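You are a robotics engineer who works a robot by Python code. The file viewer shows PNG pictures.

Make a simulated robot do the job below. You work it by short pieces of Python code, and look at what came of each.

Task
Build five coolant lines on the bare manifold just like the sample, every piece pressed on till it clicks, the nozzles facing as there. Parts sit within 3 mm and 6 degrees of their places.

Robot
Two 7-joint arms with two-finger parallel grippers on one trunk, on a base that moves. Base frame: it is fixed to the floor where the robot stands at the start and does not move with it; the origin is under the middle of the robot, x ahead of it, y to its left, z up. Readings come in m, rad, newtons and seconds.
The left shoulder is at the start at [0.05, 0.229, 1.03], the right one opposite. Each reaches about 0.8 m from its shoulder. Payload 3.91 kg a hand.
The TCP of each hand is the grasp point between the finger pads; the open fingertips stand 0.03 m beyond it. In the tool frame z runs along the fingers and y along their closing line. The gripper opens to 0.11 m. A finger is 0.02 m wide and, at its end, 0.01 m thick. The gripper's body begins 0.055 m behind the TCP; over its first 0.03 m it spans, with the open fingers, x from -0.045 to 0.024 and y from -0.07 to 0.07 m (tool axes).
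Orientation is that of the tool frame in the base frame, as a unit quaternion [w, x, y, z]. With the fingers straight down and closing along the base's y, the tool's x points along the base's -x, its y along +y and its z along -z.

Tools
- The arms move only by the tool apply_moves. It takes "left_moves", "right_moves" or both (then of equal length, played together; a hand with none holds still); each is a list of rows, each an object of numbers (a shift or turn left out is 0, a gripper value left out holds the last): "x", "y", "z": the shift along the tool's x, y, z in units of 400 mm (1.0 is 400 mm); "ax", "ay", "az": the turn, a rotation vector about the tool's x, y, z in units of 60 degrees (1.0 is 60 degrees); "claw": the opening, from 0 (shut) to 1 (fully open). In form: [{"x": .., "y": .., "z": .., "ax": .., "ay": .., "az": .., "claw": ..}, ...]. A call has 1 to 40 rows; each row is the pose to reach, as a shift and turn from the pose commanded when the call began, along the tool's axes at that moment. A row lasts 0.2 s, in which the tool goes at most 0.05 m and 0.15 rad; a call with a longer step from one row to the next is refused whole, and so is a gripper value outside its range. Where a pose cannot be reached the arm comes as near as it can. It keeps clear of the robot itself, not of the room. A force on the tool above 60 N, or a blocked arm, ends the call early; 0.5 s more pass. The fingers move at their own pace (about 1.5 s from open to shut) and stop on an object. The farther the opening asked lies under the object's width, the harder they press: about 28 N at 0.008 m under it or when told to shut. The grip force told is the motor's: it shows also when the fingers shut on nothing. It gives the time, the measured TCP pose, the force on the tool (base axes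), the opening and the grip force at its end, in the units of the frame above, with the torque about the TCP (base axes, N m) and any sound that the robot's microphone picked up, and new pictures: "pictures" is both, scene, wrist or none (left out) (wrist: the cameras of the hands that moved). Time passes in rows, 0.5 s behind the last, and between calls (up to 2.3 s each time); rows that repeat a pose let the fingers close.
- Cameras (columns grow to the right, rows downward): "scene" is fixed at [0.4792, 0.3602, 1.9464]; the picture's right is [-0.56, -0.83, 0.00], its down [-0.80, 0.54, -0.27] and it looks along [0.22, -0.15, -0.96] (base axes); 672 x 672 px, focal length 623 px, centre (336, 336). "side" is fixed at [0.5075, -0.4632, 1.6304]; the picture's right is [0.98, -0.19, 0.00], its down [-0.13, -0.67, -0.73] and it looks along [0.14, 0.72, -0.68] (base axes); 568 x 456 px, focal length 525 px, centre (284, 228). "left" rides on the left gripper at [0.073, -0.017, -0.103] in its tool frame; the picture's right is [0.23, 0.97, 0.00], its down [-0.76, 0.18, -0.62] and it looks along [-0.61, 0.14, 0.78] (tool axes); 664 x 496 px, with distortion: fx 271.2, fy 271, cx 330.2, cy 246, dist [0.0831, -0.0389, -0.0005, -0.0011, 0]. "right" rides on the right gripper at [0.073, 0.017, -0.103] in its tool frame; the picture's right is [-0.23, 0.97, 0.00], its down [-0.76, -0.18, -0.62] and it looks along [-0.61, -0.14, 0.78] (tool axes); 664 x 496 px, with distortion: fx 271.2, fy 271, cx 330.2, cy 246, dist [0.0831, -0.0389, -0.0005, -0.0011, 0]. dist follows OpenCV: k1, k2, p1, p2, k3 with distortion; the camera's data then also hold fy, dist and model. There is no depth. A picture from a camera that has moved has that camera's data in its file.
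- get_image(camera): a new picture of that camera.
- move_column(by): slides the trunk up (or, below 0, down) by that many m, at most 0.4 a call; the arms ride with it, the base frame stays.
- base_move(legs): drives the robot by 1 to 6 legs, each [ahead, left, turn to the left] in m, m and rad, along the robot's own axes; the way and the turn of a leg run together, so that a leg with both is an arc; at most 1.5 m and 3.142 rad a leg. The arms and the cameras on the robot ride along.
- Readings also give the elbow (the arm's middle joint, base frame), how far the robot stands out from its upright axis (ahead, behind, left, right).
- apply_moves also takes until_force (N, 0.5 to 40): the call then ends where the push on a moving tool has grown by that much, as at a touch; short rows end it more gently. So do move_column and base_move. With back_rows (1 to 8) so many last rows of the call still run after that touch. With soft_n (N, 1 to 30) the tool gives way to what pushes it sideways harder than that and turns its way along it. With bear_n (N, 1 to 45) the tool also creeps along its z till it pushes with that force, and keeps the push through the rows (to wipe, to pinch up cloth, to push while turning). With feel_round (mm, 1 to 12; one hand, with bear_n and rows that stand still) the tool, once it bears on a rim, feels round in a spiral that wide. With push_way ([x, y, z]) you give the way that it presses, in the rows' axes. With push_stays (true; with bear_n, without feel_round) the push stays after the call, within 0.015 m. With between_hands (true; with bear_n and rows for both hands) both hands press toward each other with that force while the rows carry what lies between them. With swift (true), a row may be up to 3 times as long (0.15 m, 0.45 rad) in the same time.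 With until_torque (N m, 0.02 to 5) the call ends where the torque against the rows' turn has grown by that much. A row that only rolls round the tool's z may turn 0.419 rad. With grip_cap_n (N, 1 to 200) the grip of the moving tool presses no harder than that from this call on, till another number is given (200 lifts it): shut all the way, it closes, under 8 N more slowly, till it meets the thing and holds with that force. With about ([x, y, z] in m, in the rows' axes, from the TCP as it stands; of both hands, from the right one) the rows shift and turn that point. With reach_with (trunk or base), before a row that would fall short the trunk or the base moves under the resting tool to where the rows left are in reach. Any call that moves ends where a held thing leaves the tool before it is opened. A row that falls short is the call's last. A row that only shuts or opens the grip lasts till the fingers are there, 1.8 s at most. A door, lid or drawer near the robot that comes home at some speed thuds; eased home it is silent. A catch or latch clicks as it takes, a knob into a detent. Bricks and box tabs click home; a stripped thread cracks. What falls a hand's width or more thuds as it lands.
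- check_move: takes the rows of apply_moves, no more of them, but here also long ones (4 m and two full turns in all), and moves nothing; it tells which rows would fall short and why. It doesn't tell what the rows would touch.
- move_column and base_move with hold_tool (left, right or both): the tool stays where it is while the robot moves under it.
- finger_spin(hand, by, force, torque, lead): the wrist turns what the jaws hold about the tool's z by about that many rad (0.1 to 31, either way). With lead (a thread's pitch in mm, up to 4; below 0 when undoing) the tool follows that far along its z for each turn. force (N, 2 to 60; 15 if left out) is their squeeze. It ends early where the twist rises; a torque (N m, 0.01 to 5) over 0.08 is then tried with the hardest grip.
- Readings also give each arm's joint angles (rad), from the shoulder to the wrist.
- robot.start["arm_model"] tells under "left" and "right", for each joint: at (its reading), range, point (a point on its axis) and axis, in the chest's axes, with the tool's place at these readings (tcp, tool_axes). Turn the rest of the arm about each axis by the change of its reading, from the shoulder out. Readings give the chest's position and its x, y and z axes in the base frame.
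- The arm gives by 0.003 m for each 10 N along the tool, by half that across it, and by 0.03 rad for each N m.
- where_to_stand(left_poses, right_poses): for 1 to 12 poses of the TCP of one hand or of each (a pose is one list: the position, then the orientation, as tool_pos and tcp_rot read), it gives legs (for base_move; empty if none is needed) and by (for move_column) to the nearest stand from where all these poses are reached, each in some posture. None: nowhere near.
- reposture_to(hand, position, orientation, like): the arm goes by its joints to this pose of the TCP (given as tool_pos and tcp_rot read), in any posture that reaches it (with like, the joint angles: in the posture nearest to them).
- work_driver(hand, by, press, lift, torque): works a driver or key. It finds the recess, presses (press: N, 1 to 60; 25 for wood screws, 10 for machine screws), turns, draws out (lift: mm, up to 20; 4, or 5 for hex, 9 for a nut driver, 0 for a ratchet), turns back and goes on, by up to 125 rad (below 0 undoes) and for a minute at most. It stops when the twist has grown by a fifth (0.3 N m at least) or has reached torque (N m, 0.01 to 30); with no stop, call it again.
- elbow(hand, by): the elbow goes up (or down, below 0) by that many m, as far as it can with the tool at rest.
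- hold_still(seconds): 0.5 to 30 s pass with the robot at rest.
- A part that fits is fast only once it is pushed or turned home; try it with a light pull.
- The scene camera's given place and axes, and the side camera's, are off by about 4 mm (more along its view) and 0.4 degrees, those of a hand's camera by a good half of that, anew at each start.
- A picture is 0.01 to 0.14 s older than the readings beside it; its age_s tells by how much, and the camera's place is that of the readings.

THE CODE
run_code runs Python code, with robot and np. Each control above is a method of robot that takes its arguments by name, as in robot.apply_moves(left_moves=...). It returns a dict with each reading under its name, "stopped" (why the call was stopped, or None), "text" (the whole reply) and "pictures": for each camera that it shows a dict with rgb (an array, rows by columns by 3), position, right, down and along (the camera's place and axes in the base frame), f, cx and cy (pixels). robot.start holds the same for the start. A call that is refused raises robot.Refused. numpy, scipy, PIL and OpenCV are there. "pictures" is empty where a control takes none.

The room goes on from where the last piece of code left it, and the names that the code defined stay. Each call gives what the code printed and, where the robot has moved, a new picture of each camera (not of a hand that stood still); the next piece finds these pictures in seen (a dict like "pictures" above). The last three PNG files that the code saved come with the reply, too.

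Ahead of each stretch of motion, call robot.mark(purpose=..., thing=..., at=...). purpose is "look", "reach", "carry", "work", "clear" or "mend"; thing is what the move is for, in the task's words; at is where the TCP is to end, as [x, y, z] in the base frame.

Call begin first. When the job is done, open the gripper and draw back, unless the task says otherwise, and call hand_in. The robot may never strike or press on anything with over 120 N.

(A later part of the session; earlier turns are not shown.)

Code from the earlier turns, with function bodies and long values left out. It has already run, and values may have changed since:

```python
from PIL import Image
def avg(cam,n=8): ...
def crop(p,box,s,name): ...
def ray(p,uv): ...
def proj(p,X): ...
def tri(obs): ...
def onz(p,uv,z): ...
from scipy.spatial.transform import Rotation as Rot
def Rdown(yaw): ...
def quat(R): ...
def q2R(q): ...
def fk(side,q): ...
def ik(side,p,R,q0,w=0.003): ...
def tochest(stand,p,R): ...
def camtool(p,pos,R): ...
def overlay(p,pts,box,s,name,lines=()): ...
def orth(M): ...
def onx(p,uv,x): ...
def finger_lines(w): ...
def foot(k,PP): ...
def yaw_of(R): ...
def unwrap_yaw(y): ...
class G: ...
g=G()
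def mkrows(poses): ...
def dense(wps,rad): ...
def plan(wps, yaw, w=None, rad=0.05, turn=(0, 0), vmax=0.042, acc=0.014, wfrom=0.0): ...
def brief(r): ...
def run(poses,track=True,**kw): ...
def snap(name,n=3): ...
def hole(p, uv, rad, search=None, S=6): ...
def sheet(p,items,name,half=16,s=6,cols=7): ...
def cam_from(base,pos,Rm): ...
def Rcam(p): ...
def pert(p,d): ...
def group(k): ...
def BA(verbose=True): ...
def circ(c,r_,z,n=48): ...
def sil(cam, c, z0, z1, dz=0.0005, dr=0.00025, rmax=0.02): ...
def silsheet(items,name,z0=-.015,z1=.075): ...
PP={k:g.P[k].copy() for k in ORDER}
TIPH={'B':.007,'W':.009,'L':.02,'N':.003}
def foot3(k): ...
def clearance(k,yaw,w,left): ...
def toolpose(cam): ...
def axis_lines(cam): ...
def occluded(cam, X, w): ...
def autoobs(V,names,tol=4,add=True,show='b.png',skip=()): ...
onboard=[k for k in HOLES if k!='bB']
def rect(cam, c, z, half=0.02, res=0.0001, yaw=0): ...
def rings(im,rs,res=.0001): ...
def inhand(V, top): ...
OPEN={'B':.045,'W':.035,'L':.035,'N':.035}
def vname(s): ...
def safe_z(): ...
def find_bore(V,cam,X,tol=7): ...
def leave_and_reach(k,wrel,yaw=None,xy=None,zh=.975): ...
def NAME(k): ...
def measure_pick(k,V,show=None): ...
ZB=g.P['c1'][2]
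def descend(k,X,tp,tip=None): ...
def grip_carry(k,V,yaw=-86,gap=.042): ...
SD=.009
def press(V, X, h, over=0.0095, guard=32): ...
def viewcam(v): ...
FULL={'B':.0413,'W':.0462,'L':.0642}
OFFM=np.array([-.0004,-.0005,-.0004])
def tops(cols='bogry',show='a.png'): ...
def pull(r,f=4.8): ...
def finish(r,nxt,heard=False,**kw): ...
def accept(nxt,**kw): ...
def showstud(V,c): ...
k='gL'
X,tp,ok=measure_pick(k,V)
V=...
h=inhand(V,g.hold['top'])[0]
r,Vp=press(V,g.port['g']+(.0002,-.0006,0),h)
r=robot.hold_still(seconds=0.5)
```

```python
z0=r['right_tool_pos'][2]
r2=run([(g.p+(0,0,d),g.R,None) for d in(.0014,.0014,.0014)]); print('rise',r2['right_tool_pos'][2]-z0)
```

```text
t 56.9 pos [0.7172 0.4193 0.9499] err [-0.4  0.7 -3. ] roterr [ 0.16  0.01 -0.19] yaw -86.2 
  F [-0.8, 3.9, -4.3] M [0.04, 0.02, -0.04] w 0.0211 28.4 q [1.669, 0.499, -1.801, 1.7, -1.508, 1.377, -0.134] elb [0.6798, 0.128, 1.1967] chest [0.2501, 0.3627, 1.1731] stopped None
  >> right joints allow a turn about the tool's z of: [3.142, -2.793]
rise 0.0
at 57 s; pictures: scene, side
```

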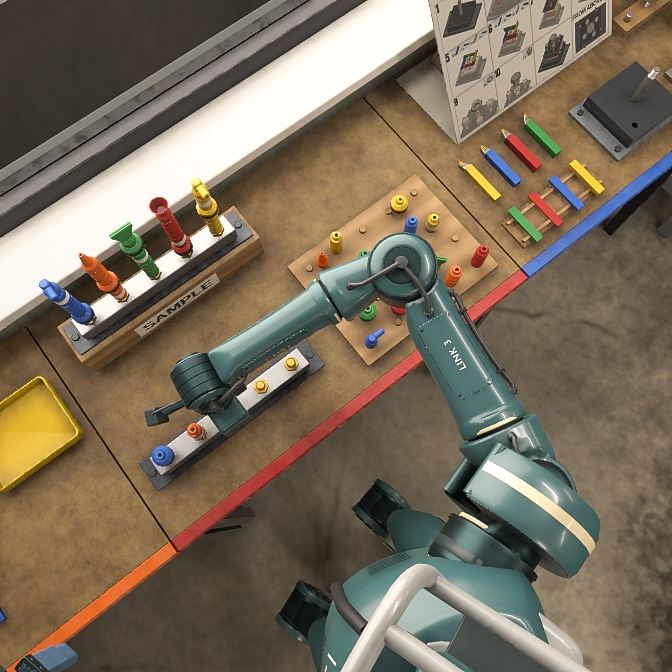

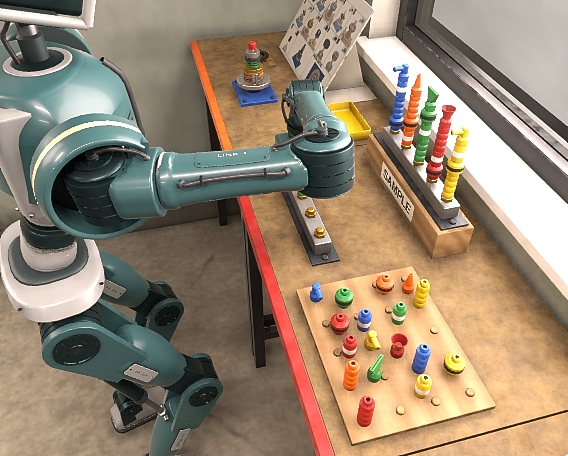

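```python
accept(None)
robot.mark(purpose="clear",thing="green long piece",at=(g.p+OFFM).round(4).tolist())
run([(g.p,g.R,.035)])
Xo=np.array([.7127,.4819,g.height['o']]); t=np.r_[Xo[:2],.9405]-OFFM
robot.mark(purpose="mend",thing="orange white-banded piece that popped loose",at=[.7127,.4819,.9405])
zs=g.height['g']+.03+.02
r=run(plan([np.r_[g.p[:2],zs],np.r_[t[:2],zs],t],-86,rad=[(.016,.03),(.03,.03)]))
V=snap(vname('oW_regrip')); PP['oW']=Xo.copy(); X,tp,ok=measure_pick('oW',V,'a.png')
```

```text
t 57.9 pos [0.7161 0.4193 0.9505] err [-1.5  0.7 -2.4] roterr [ 0.08  0.08 -0.19] yaw -86.2 
  F [0.0, -0.1, -0.6] M [0.0, -0.03, -0.01] w 0.0351 0.0 q [1.669, 0.501, -1.801, 1.702, -1.508, 1.379, -0.133] elb [0.6798, 0.128, 1.1967] chest [0.2498, 0.3623, 1.1732] stopped None
  >> right joints allow a turn about the tool's z of: [3.142, -2.793]
t 59.9 pos [0.7116 0.4817 0.94  ] err [-1.5 -0.7 -0.9] roterr [ 0.    0.   -0.03] yaw -86.0 
  F [0.0, 0.9, 0.0] M [0.02, 0.03, -0.01] w 0.0351 0.0 q [1.625, 0.297, -1.78, 1.515, -1.508, 1.381, -0.112] elb [0.6799, 0.1901, 1.1857] chest [0.2498, 0.3623, 1.1732] stopped None
  >> right joints allow a turn about the tool's z of: [3.142, -2.793]
oW seen - known (mm) [-0.4 -1.7  0. ] size 1.05 contrast 161 in tool [-1.2  0.6 -8. ] off [-1.5 -1.  -0.8]
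at 60 s; pictures: scene, right, side, a.png
```

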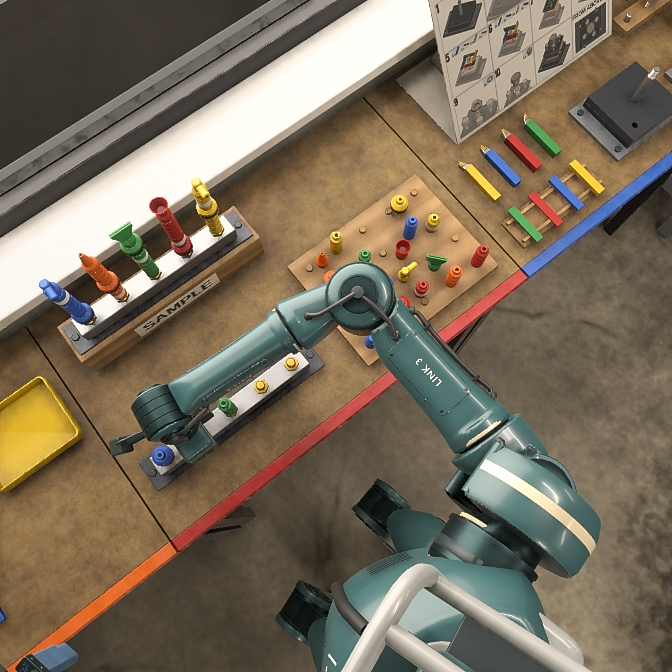

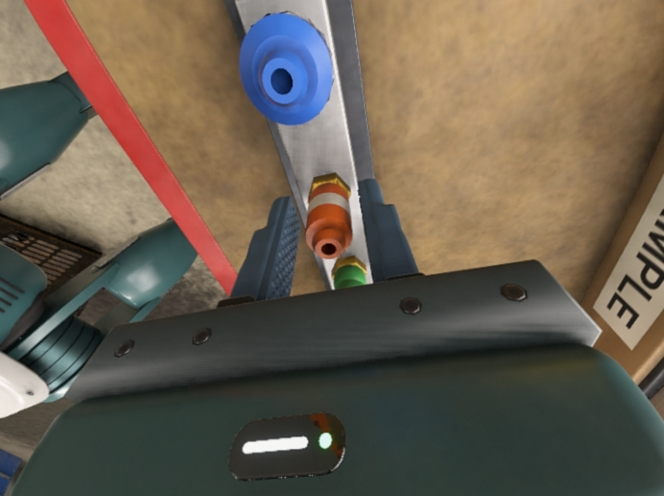

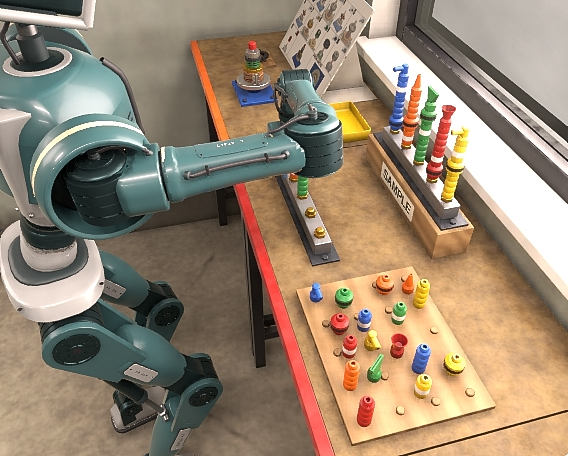

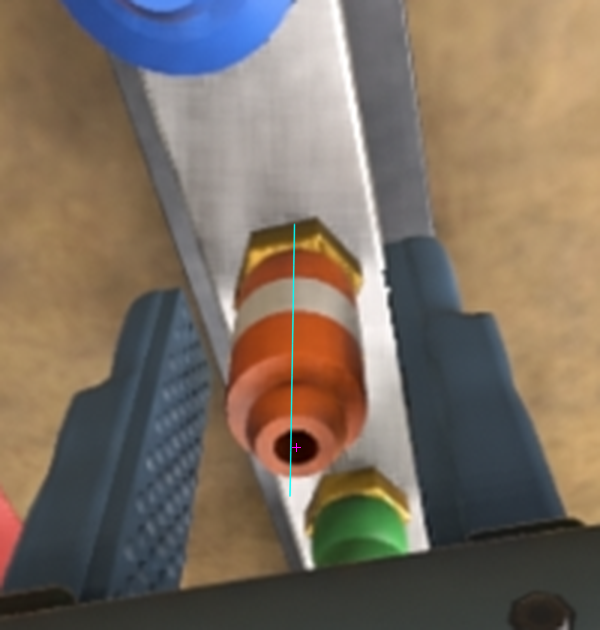

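```python
Vo=[v for v in g.views if v['name'].startswith('oW_pressed')][0]
a=np.concatenate([Vo['rgb'][160:275,285:375],V['rgb'][160:275,285:375]],1); crop(a,(0,0,180,115),7,'a.png')
robot.mark(purpose="mend",thing="lift the orange white-banded piece clear",at=[.7125,.4815,.956])
p1=g.p+(.0005,0,0)
r=run([(p1,g.R,None),(p1,g.R,0.0)]); g.Vshut=snap(vname('oW_shut2')); z0=r['right_tool_pos'][2]
r=run([(p1+(0,0,.0015*i),g.R,None) for i in range(1,12)],until_force=25); print('rise',r['right_tool_pos'][2]-z0)
V=snap(vname('oW_clear'))
print(inhand(g.Vshut,-.009),inhand(V,-.009))
```

```text
t 60.6 pos [0.712  0.4808 0.9396] err [-1.6 -1.6 -1.3] roterr [ 0.    0.   -0.03] yaw -86.0 
  F [1.0, 0.7, 0.0] M [0.0, -0.02, 0.03] w 0.0217 28.1 q [1.625, 0.298, -1.78, 1.515, -1.508, 1.381, -0.115] elb [0.6806, 0.1895, 1.1847] chest [0.2498, 0.3623, 1.1732] stopped None
  >> right joints allow a turn about the tool's z of: [3.142, -2.793]
t 63.3 pos [0.7127 0.4787 0.9559] err [-0.9 -3.7 -1.5] roterr [ 0.    0.   -0.03] yaw -86.0 
  F [0.5, -0.9, 0.5] M [-0.01, -0.03, 0.02] w 0.0217 27.8 q [1.649, 0.304, -1.763, 1.518, -1.487, 1.407, -0.119] elb [0.6765, 0.1825, 1.1934] chest [0.2499, 0.3623, 1.1732] stopped None
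  >> right joints allow a turn about the tool's z of: [3.142, -2.793]
rise 0.01629999999999998
(array([ 0.00051351,  0.00018638, -0.009     ]), array([327.09380819, 247.89475259]), np.float64(1.0611245110679344)) (array([ 0.00048752,  0.00017889, -0.009     ]), array([327.09100965, 247.9414052 ]), np.float64(1.0568816931522915))
at 63 s; pictures: scene, right, side, a.png
```

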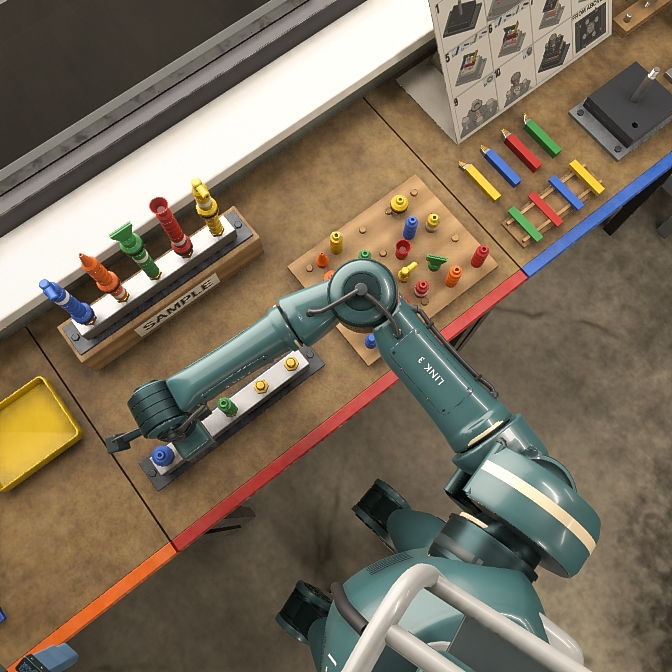

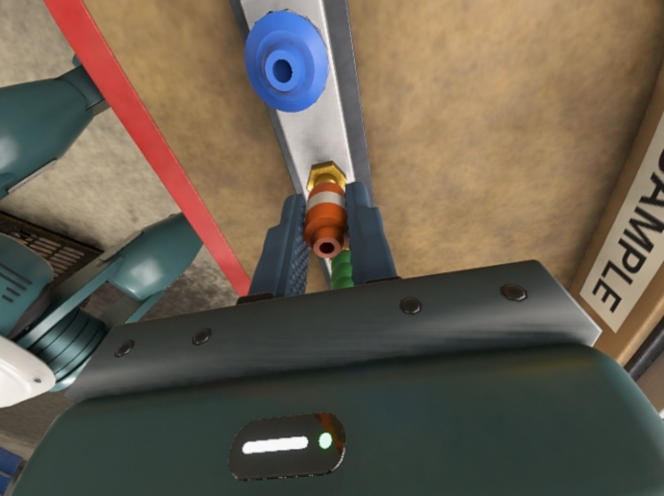

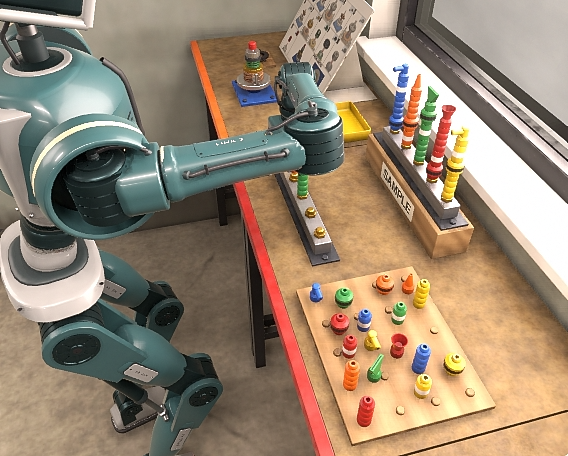

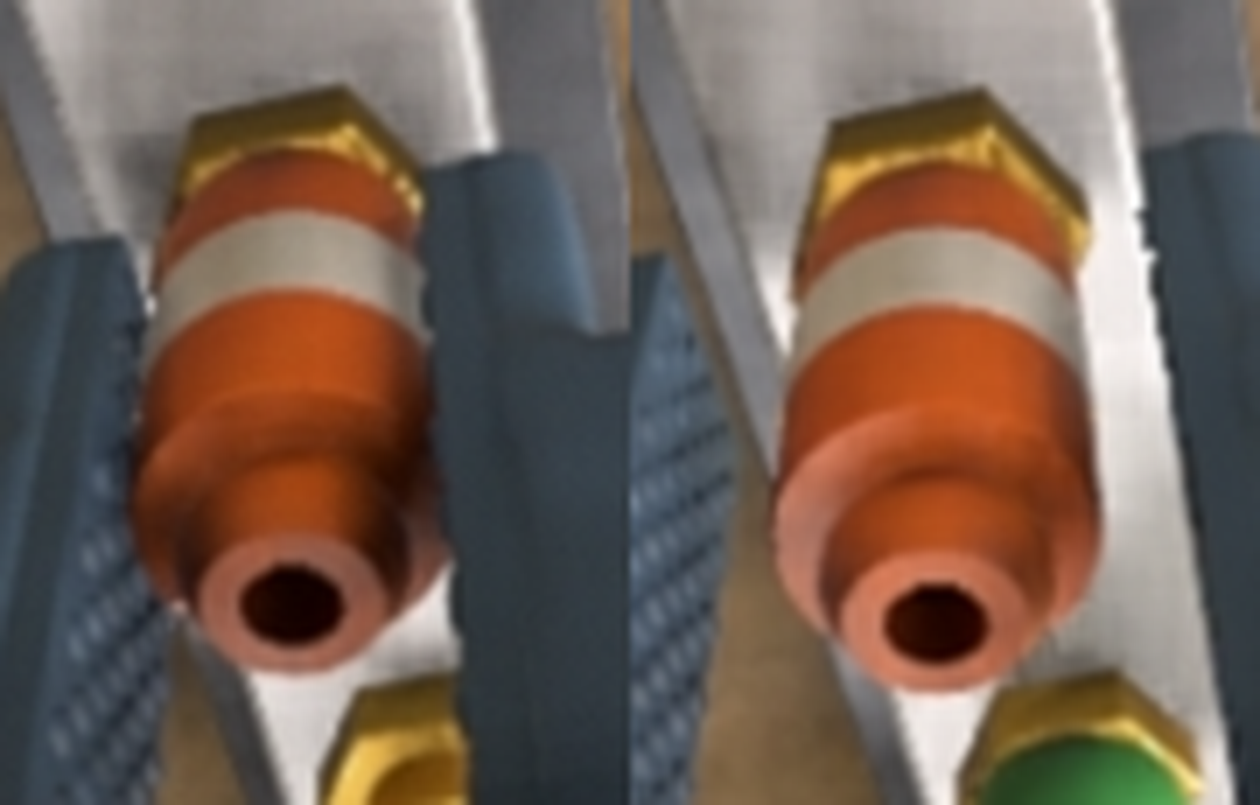

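```python
robot.mark(purpose="mend",thing="press the orange white-banded piece home again",at=[.7127,.4815,.9385])
g.hold=dict(k='oW',top=-.009,bot=.0372)
zs=np.linspace(g.p[2],.9385-.0105,10)[1:]
r=run([(np.r_[p1[:2],z],g.R,None) for z in list(zs)+[zs[-1]]*2],until_force=34); Vp=snap(vname('oW_pressed'),1); print(inhand(Vp,-.009))
a=np.concatenate([Vo['rgb'][160:275,285:375],Vp['rgb'][160:275,285:375]],1); crop(a,(0,0,180,115),7,'a.png')
```

```text
t 65.7 pos [0.7127 0.481  0.9388] err [-0.9 -1.4 10.8] roterr [ 0.08 -0.08 -0.03] yaw -86.0 
  F [-2.4, -3.5, 24.1] M [-0.14, 0.1, 0.02] w 0.0217 27.7 q [1.634, 0.293, -1.799, 1.506, -1.496, 1.365, -0.12] elb [0.6768, 0.1844, 1.1864] chest [0.2476, 0.3628, 1.1718] stopped None
  >> right joints allow a turn about the tool's z of: [3.142, -2.793]
  >> heard: snap
(array([ 0.00050056,  0.00015423, -0.009     ]), array([327.03084622, 247.92898507]), np.float64(1.057625414968588))
at 66 s; pictures: scene, right, side, a.png
```

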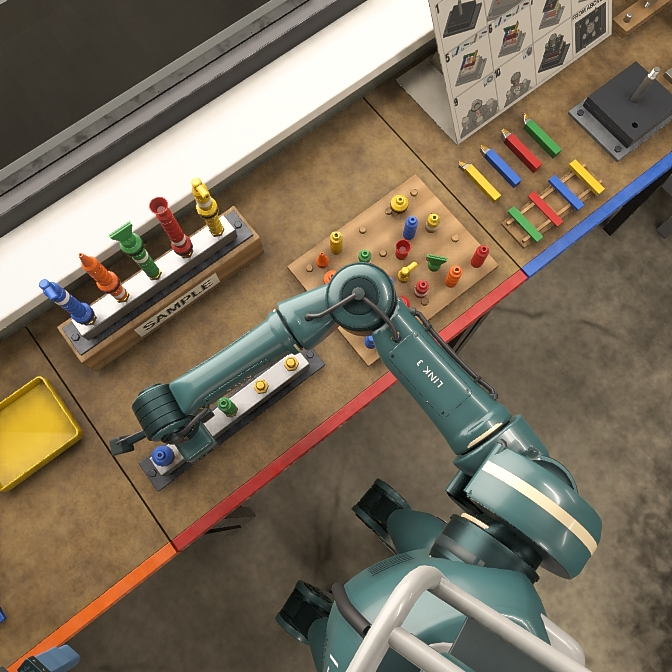

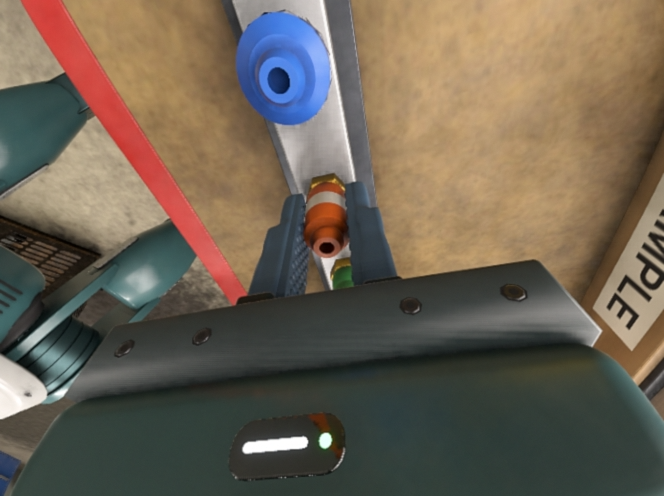

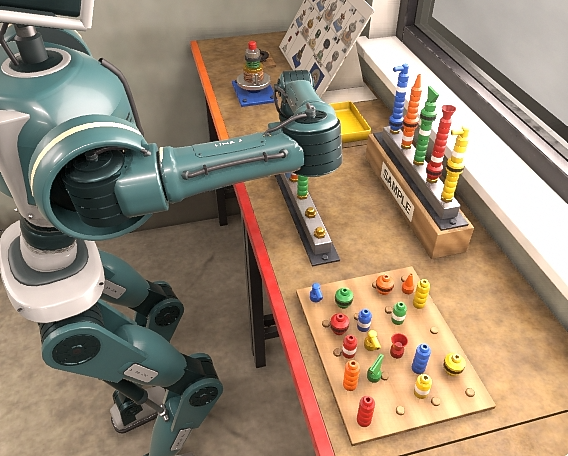

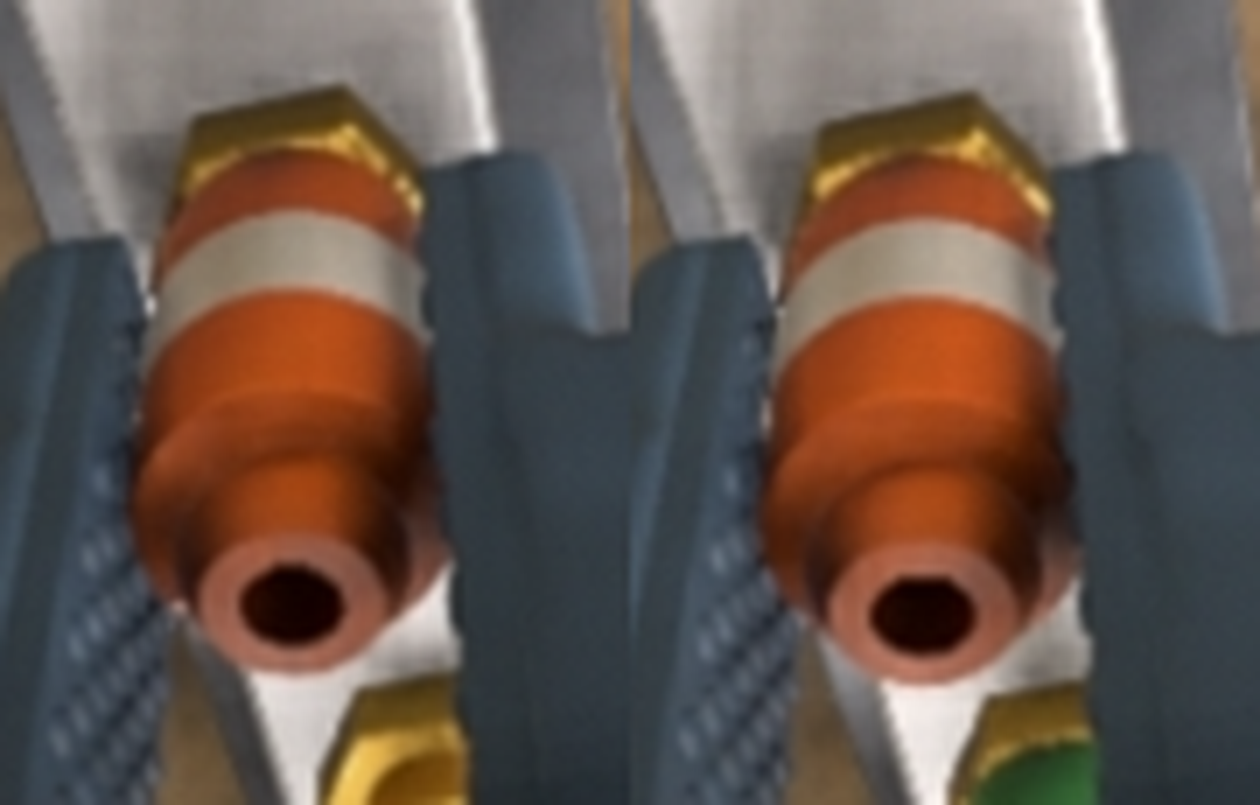

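```python
robot.mark(purpose="work",thing="light pull on the orange white-banded piece",at=[.7127,.4815,.940])
z0=r['right_tool_pos'][2]; p0=g.p.copy()
r2=run([(p0+(0,0,d),g.R,None) for d in(.009,.013,.013,.013)]); print('rise',r2['right_tool_pos'][2]-z0)
for i in range(3):
    F=r2['right_wrist_force'][2]
    if 'heard' in r2['text'] or F<-8.5: break
    d=min(.0012,(F+9.5)/3300)
    r2=run([(g.p+(0,0,d),g.R,None)]*3); print('rise',r2['right_tool_pos'][2]-z0)
```

```text
t 66.6 pos [0.7128 0.4811 0.9388] err [-0.8 -1.3 -2.2] roterr [ 0.08  0.08 -0.03] yaw -86.0 
  F [-2.5, 2.0, -3.4] M [0.04, -0.04, -0.01] w 0.0217 28.4 q [1.637, 0.297, -1.798, 1.515, -1.494, 1.367, -0.115] elb [0.6803, 0.1881, 1.1846] chest [0.2497, 0.3644, 1.1739] stopped None
  >> right joints allow a turn about the tool's z of: [3.142, -2.793]
rise 0.0
t 67.3 pos [0.7128 0.4811 0.9388] err [-0.8 -1.3 -3.4] roterr [ 0.08  0.08 -0.03] yaw -86.0 
  F [-2.3, 2.0, -5.2] M [0.05, -0.07, -0.03] w 0.0217 27.9 q [1.637, 0.297, -1.798, 1.515, -1.494, 1.367, -0.115] elb [0.6803, 0.1881, 1.1846] chest [0.2499, 0.3644, 1.1741] stopped None
  >> right joints allow a turn about the tool's z of: [3.142, -2.793]
rise 0.0
t 68.0 pos [0.7128 0.4811 0.9388] err [-0.8 -1.3 -4.6] roterr [ 0.    0.   -0.03] yaw -86.0 
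  F [-2.5, 1.9, -8.7] M [0.11, -0.05, -0.07] w 0.0217 28.3 q [1.637, 0.297, -1.798, 1.517, -1.494, 1.367, -0.113] elb [0.6803, 0.1881, 1.1846] chest [0.2502, 0.3645, 1.174] stopped None
  >> right joints allow a turn about the tool's z of: [3.142, -2.793]
rise 0.0
at 68 s; pictures: scene, side
```

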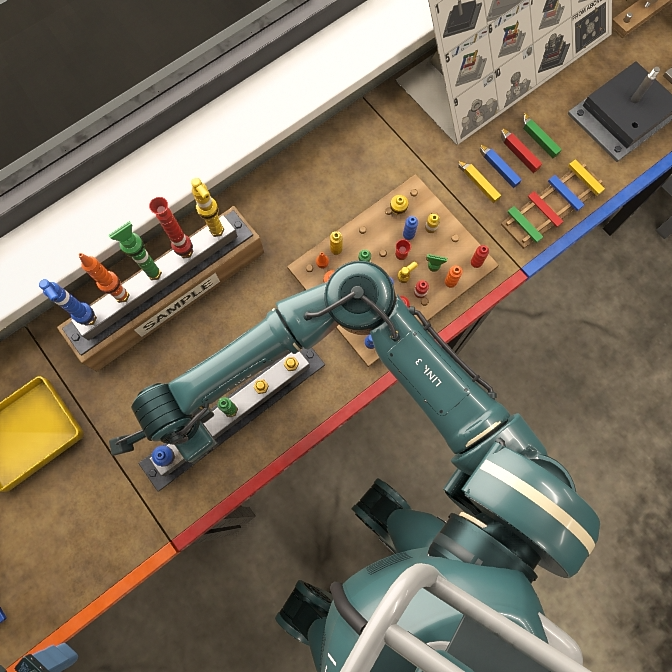

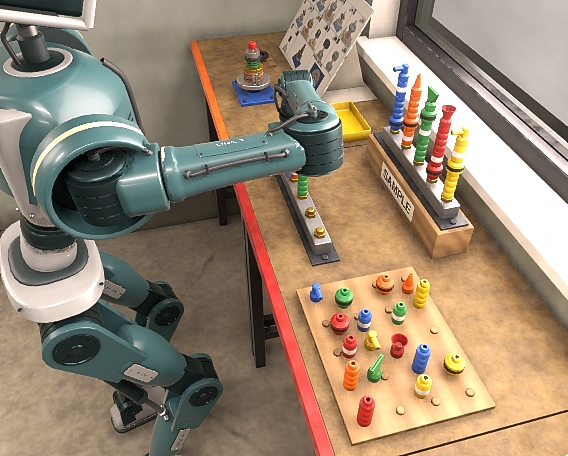

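```python
r2=run([(g.p+(0,0,.0012),g.R,None)]*4); print('rise',r2['right_tool_pos'][2]-z0)
```

```text
t 69.1 pos [0.7129 0.4804 0.944 ] err [-0.7 -2.  -0.6] roterr [-0.08  0.08 -0.19] yaw -86.2 
  F [0.0, 0.4, -0.4] M [-0.03, -0.02, 0.02] w 0.0217 27.6 q [1.644, 0.297, -1.792, 1.513, -1.489, 1.375, -0.117] elb [0.6794, 0.186, 1.1907] chest [0.2497, 0.3641, 1.1741] stopped None
  >> right joints allow a turn about the tool's z of: [3.142, -2.793]
  >> heard: pop
rise 0.005199999999999982
at 69 s; pictures: scene, right, side
```

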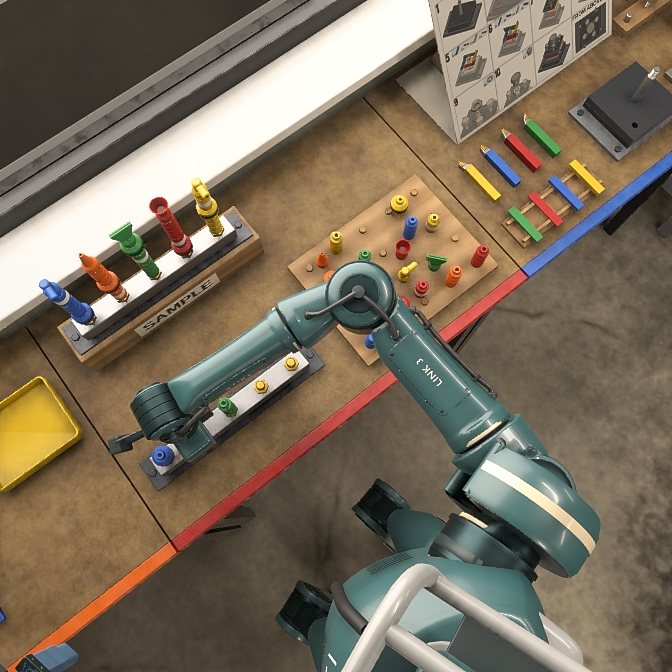

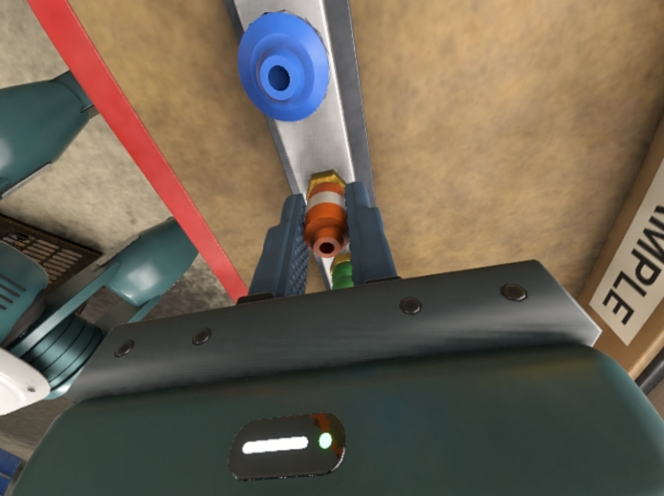

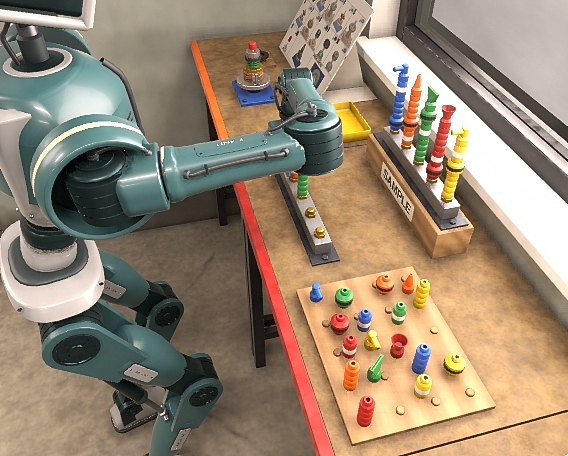

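```python
def pull(r,extra=.0015):
    k=g.hold['k']; z0=r['right_tool_pos'][2]; up=r['right_wrist_force'][2]/2050+extra
    robot.mark(purpose="work",thing="light pull on the "+NAME(k),at=(np.array(r['right_tool_pos'])+(0,0,.002)).round(4).tolist())
    p0=g.p.copy()
    r2=run([(p0+(0,0,d),g.R,None) for d in(up*.5,up*.85,up,up,up)]); print('rise',round((r2['right_tool_pos'][2]-z0)*1000,1),'pull',r2['right_wrist_force'][2]); return r2
robot.mark(purpose="mend",thing="lift the orange white-banded piece clear and press it home again",at=[.7127,.4815,.9388])
r=run([(np.r_[p1[:2],z],g.R,None) for z in(.950,.954,.954)])
zs=np.linspace(.954,.9388-.009,9)[1:]
r=run([(np.r_[p1[:2],z],g.R,None) for z in list(zs)+[zs[-1]]*2],until_force=32)
V=finish(r,'rB')
if V is not None: X,tp,ok=measure_pick('rB',V,'a.png')
```

```text
t 69.9 pos [0.7131 0.4824 0.9522] err [-0.5  0.  -1.8] roterr [ 0.    0.   -0.11] yaw -86.1 
  F [-0.8, 0.2, 0.4] M [0.02, 0.02, -0.02] w 0.0217 27.7 q [1.656, 0.298, -1.782, 1.517, -1.477, 1.391, -0.119] elb [0.6799, 0.1896, 1.1936] chest [0.2498, 0.3641, 1.1741] stopped None
  >> right joints allow a turn about the tool's z of: [3.142, -2.793]
t 72.0 pos [0.7125 0.4815 0.9381] err [-1.1 -0.9  8.3] roterr [ 0.    0.   -0.11] yaw -86.1 
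  F [-3.1, -5.0, 21.2] M [-0.17, 0.13, 0.02] w 0.0217 28.0 q [1.63, 0.291, -1.794, 1.504, -1.496, 1.37, -0.12] elb [0.678, 0.1885, 1.1857] chest [0.2475, 0.3615, 1.172] stopped None
  >> right joints allow a turn about the tool's z of: [3.142, -2.793]
  >> heard: snap
t 73.1 pos [0.7125 0.4815 0.9381] err [-1.1 -0.9 -3.5] roterr [ 0.    0.   -0.11] yaw -86.1 
  F [-0.3, 1.9, -2.8] M [0.0, -0.03, -0.01] w 0.0217 28.0 q [1.634, 0.297, -1.794, 1.515, -1.497, 1.37, -0.115] elb [0.6773, 0.1872, 1.1882] chest [0.2509, 0.3632, 1.1716] stopped None
  >> right joints allow a turn about the tool's z of: [3.142, -2.793]
rise 0.0 pull -2.8
t 73.9 pos [0.7131 0.4798 0.9399] err [-0.5 -2.6 -1.7] roterr [ 0.08  0.08 -0.19] yaw -86.2 
  F [0.0, -0.1, 0.2] M [-0.01, 0.01, 0.01] w 0.0348 0.1 q [1.635, 0.298, -1.792, 1.513, -1.496, 1.372, -0.119] elb [0.6765, 0.1875, 1.1878] chest [0.2507, 0.363, 1.1717] stopped None
  >> right joints allow a turn about the tool's z of: [3.142, -2.793]
t 77.4 pos [0.7083 0.0697 0.9741] err [-1.5 -2.5 -0.9] roterr [-0.11 -0.04 -0.31] yaw -136.3 
  F [0.1, 0.0, -0.3] M [0.02, 0.0, 0.02] w 0.045 0.0 q [1.744, 1.583, -1.778, 2.049, -1.59, 1.545, 0.021] elb [0.4821, -0.1268, 1.1712] chest [0.2508, 0.364, 1.1737] stopped None
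  >> right joints allow a turn about the tool's z of: [2.967, -2.967]
rB seen - known (mm) [-0.3 -0.2  0. ] size 1.05 contrast 141 in tool [ 1.7 -1.4 64.9] off [-2.3 -2.8 -0.5]
at 77 s; pictures: scene, right, side, a.png
```

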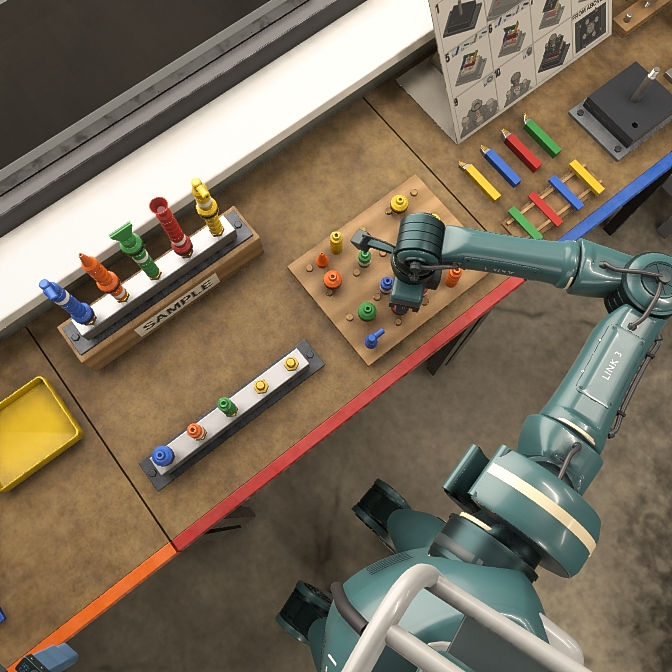

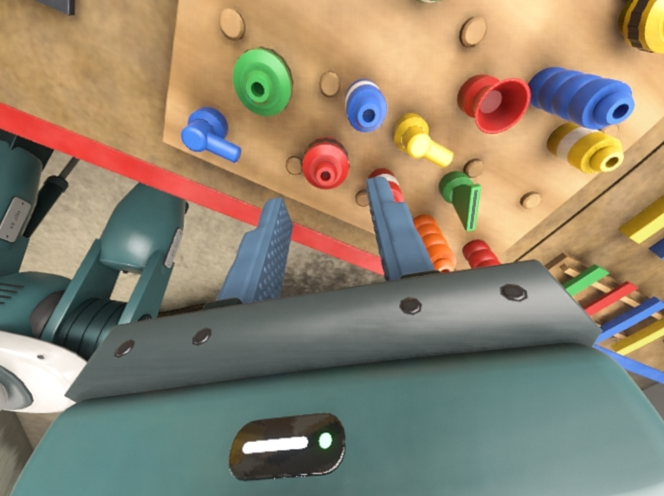

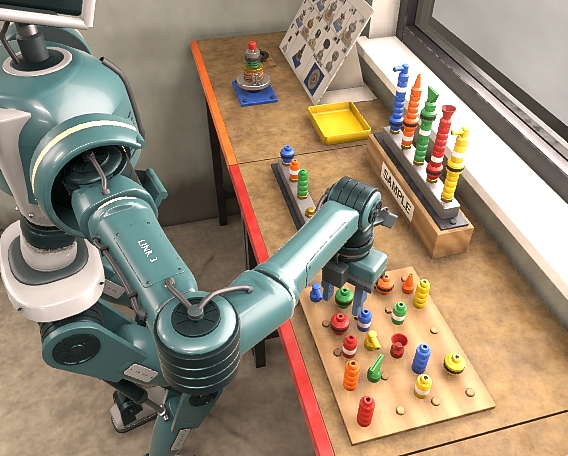

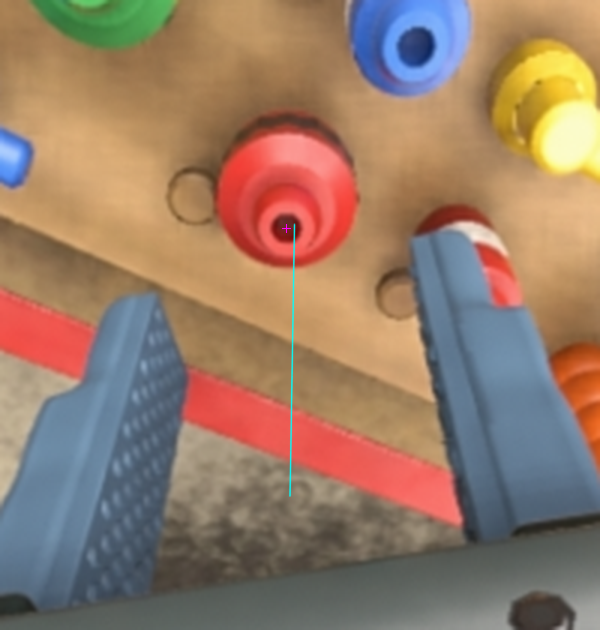

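```python
OFFAT=np.array([-.0021,-.0012,-.0006]); OFFB=np.array([-.0021,-.0015,0])
TIPH['B']=.0082
def descend(k,X,tp,tip=None,yaw=None):
    tip=TIPH[k[1]] if tip is None else tip
    xy=(X[:2]+PP[k][:2])/2 if np.linalg.norm(X[:2]-PP[k][:2])<.0025 else X[:2]
    grasp=np.r_[xy,ZB+tip+.03]; t=grasp-OFFAT
    robot.mark(purpose="reach",thing=NAME(k),at=grasp.round(4).tolist())
    run(plan([t],unwrap_yaw(yaw_of(g.R)) if yaw is None else yaw,turn=(0,0),acc=.012)); return snap(vname(k+'_at'))
def brief(r):
    pos=np.array(r['right_tool_pos']);R=q2R(r['right_tcp_rot'])
    print('t',r['clock'],pos,'err',((pos-g.p)*1000).round(1),np.degrees(Rot.from_matrix(R@g.R.T).as_rotvec()).round(2),'F',r['right_wrist_force'],'M',r['right_moment'],'w',r['right_grip_width'],'elb z',r['right_elbow'][2],'q',np.round(r['right_joint angles'],1))
    known=('clock','left_','right_','trunk','robot x','stands','chest','right joints allow')
    for ln in r['text'].split('\n'):
        if not ln.startswith(known): print('  >>',ln)
k='rB'
V=descend(k,X,tp); X,tp,ok=measure_pick(k,V)
if ok:
    V=grip_carry(k,V); print(inhand(g.Vshut,g.hold['top']),inhand(V,g.hold['top'])); showstud(V,k[0])
```

```text
t 78.9 [0.7075 0.0715 0.9064] err [-2.5 -1.2 -0.6] [-0.21 -0.09 -0.21] F [0.1, -0.5, 0.6] M [0.02, 0.05, -0.01] w 0.045 elb z 1.1701 q [ 1.6  1.5 -1.9  2.  -1.7  1.3  0. ]
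rB seen - known (mm) [ 0.6 -1.   0. ] size 1.07 contrast 89 in tool [ 0.7  2.  -3.1] off [-3.3 -1.1 -0.5]
t 79.4 [0.7075 0.0715 0.9063] err [-2.5 -1.2 -0.7] [-0.21 -0.09 -0.21] F [0.1, -0.6, 0.1] M [-0.01, -0.03, -0.04] w 0.0305 elb z 1.1671 q [ 1.6  1.5 -1.9  2.  -1.7  1.3  0. ]
t 82.3 [0.7187 0.3537 0.9924] err [-2.7 -1.6  0.8] [ 0.17 -0.16 -0.19] F [-1.1, 0.4, -0.5] M [0.01, 0.01, 0.03] w 0.0304 elb z 1.1985 q [ 1.7  0.7 -1.7  1.9 -1.5  1.5 -0.2]
(array([ 5.98672659e-04,  5.69921372e-05, -3.05960273e-03]), array([326.91106325, 239.77433985]), np.float64(1.0605519140233421)) (array([ 0.00056206,  0.00019722, -0.0030596 ]), array([327.22207698, 239.78166304]), np.float64(1.0415507175723564))
at 82 s; pictures: scene, right, side, a.png
```

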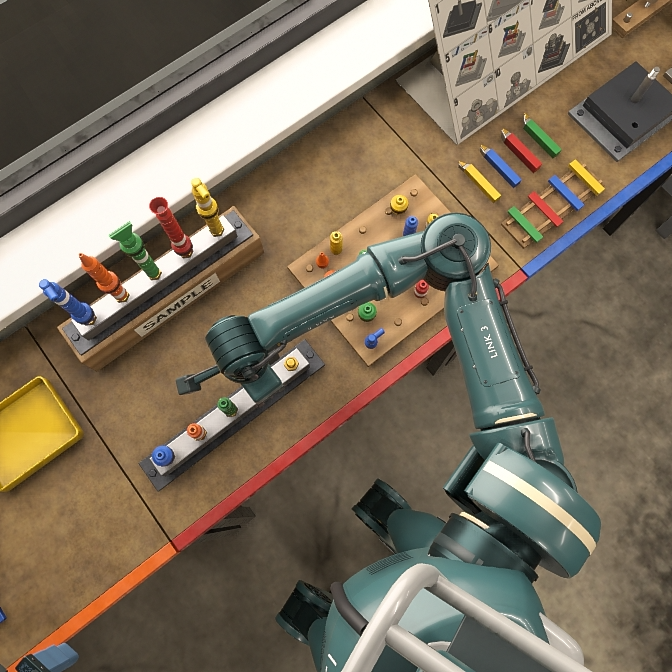

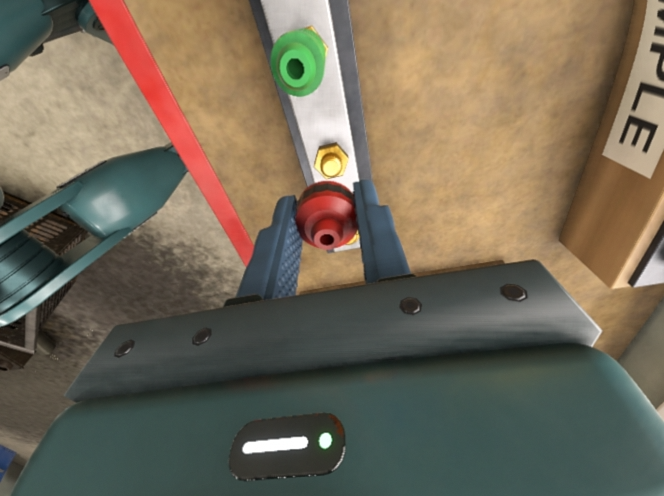

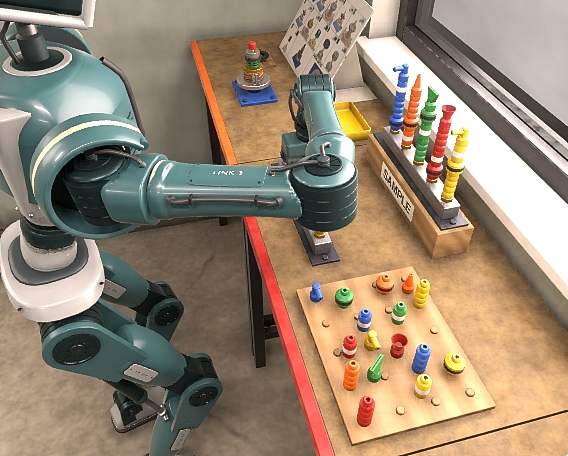

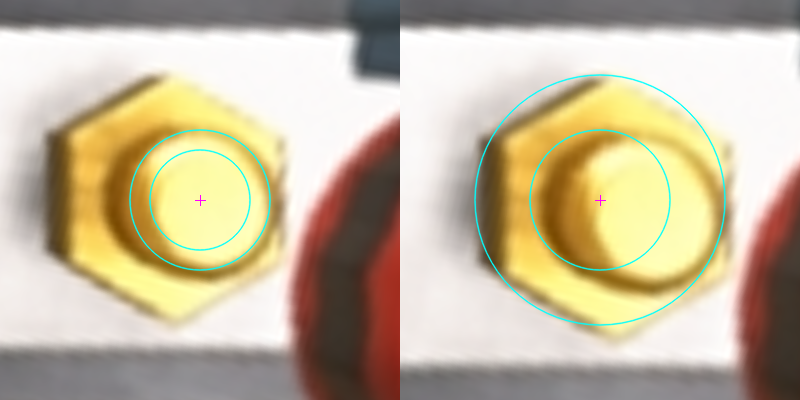

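```python
h=inhand(V,g.hold['top'])[0]
r,Vp=press(V,g.port['r']+(-.0007,-.0009,0),h); print(inhand(Vp,g.hold['top']))
V=finish(r,'yL')
if V is not None: X,tp,ok=measure_pick('yL',V,'a.png')
```

```text
to go [  1.9  -0.7 -42.6] off [-3.3 -1.4  0.2]
t 85.8 [0.7217 0.3535 0.9412] err [-1.6 -1.1 10.7] [ 0.08 -0.08 -0.19] F [-5.2, -1.6, 22.7] M [-0.21, 0.24, -0.08] w 0.0304 elb z 1.173 q [ 1.6  0.7 -1.7  1.8 -1.6  1.4 -0.2]
  >> heard: snap
depth 8.0 8.3 lateral [1.3 0.6]
(array([ 0.00066211,  0.00011049, -0.0030596 ]), array([326.99113014, 239.64843919]), np.float64(1.044157006421555))
t 86.9 [0.7217 0.3536 0.9412] err [-1.6 -1.  -1.9] [ 0.08  0.08 -0.35] F [-3.5, 0.9, -4.2] M [-0.04, 0.01, -0.03] w 0.0304 elb z 1.1736 q [ 1.6  0.7 -1.7  1.8 -1.6  1.4 -0.2]
rise 0.0 pull -4.2
t 87.9 [0.7218 0.3535 0.9413] err [-1.5 -1.1 -1.8] [ 0.08  0.08 -0.44] F [0.0, 0.9, 0.2] M [0.01, 0.03, 0.01] w 0.0453 elb z 1.1736 q [ 1.6  0.7 -1.7  1.8 -1.6  1.4 -0.2]
t 90.7 [0.8689 0.0996 0.9753] err [-1.5 -2.1  0.3] [ 0.08  0.08 -0.35] F [-0.3, -0.3, -1.2] M [0.01, -0.01, -0.02] w 0.0354 elb z 1.1785 q [ 1.6  1.1 -1.6  1.3 -1.5  1.5 -1.1]
yL seen - known (mm) [0.1 0.2 0. ] size 1.05 contrast 156 in tool [ 1.5 -0.3 42.4] off [-1.6 -2.8 -0.2]
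at 91 s; pictures: scene, right, side, a.png
```

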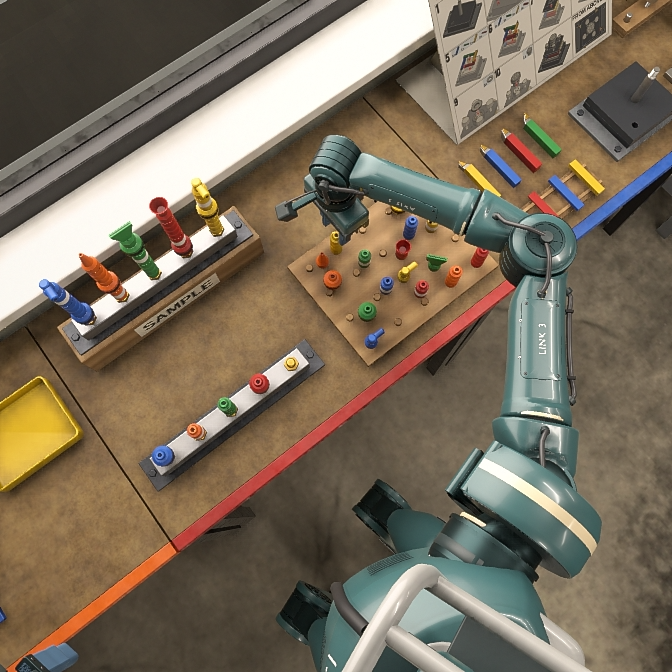

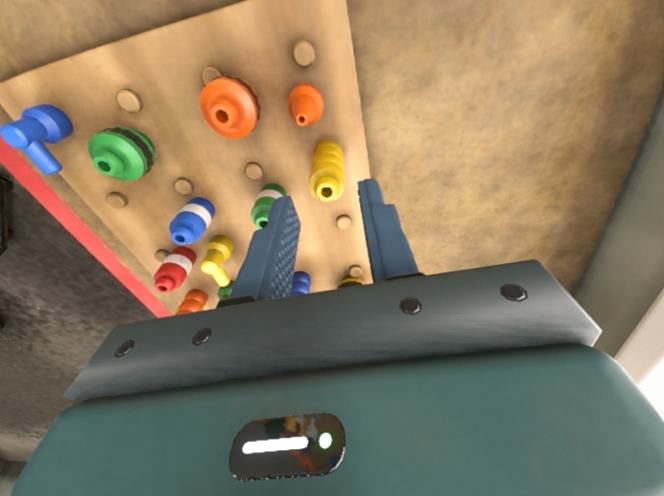

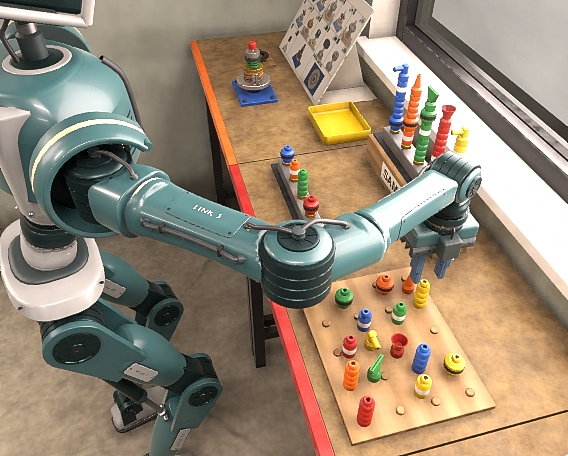

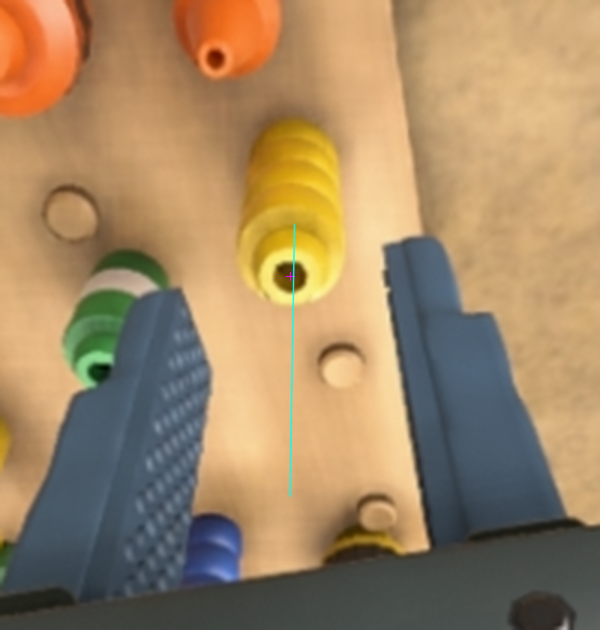

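```python
OFFM=np.array([-.0015,-.0008,-.0004])
k='yL'
V=descend(k,X,tp); X,tp,ok=measure_pick(k,V)
if ok:
    V=grip_carry(k,V); print(inhand(g.Vshut,g.hold['top']),inhand(V,g.hold['top'])); showstud(V,k[0])
```

```text
t 92.0 [0.8705 0.0989 0.9182] err [ 0.1 -2.5 -0.6] [ 0.08  0.08 -0.44] F [-0.7, -0.2, -0.4] M [-0.01, -0.02, 0.01] w 0.0354 elb z 1.1606 q [ 1.5  1.1 -1.7  1.3 -1.5  1.4 -1.1]
yL seen - known (mm) [ 0.2 -1.7  0. ] size 1.06 contrast 94 in tool [  0.2  -1.1 -14.3] off [-0.8 -3.1 -0.7]
t 92.8 [0.8705 0.0989 0.9183] err [ 0.1 -2.5 -0.5] [ 0.08  0.08 -0.44] F [-0.1, 0.5, -0.7] M [-0.02, -0.04, -0.01] w 0.0216 elb z 1.1606 q [ 1.5  1.1 -1.7  1.3 -1.5  1.4 -1.1]
t 95.4 [0.7259 0.2907 1.0023] err [-0.8 -1.4 -0.9] [ 0.08  0.08 -0.44] F [0.1, -0.2, 0.0] M [-0.01, -0.02, -0.02] w 0.0216 elb z 1.1949 q [ 1.7  0.9 -1.6  1.9 -1.5  1.6 -0.3]
(array([ 0.00041713,  0.00016314, -0.01426344]), array([326.96884441, 255.71022155]), np.float64(1.0660851501664843)) (array([ 0.00075215,  0.00111821, -0.01426344]), array([328.93576466, 254.76383301]), np.float64(1.2000836671989252))
at 95 s; pictures: scene, right, side, a.png
```

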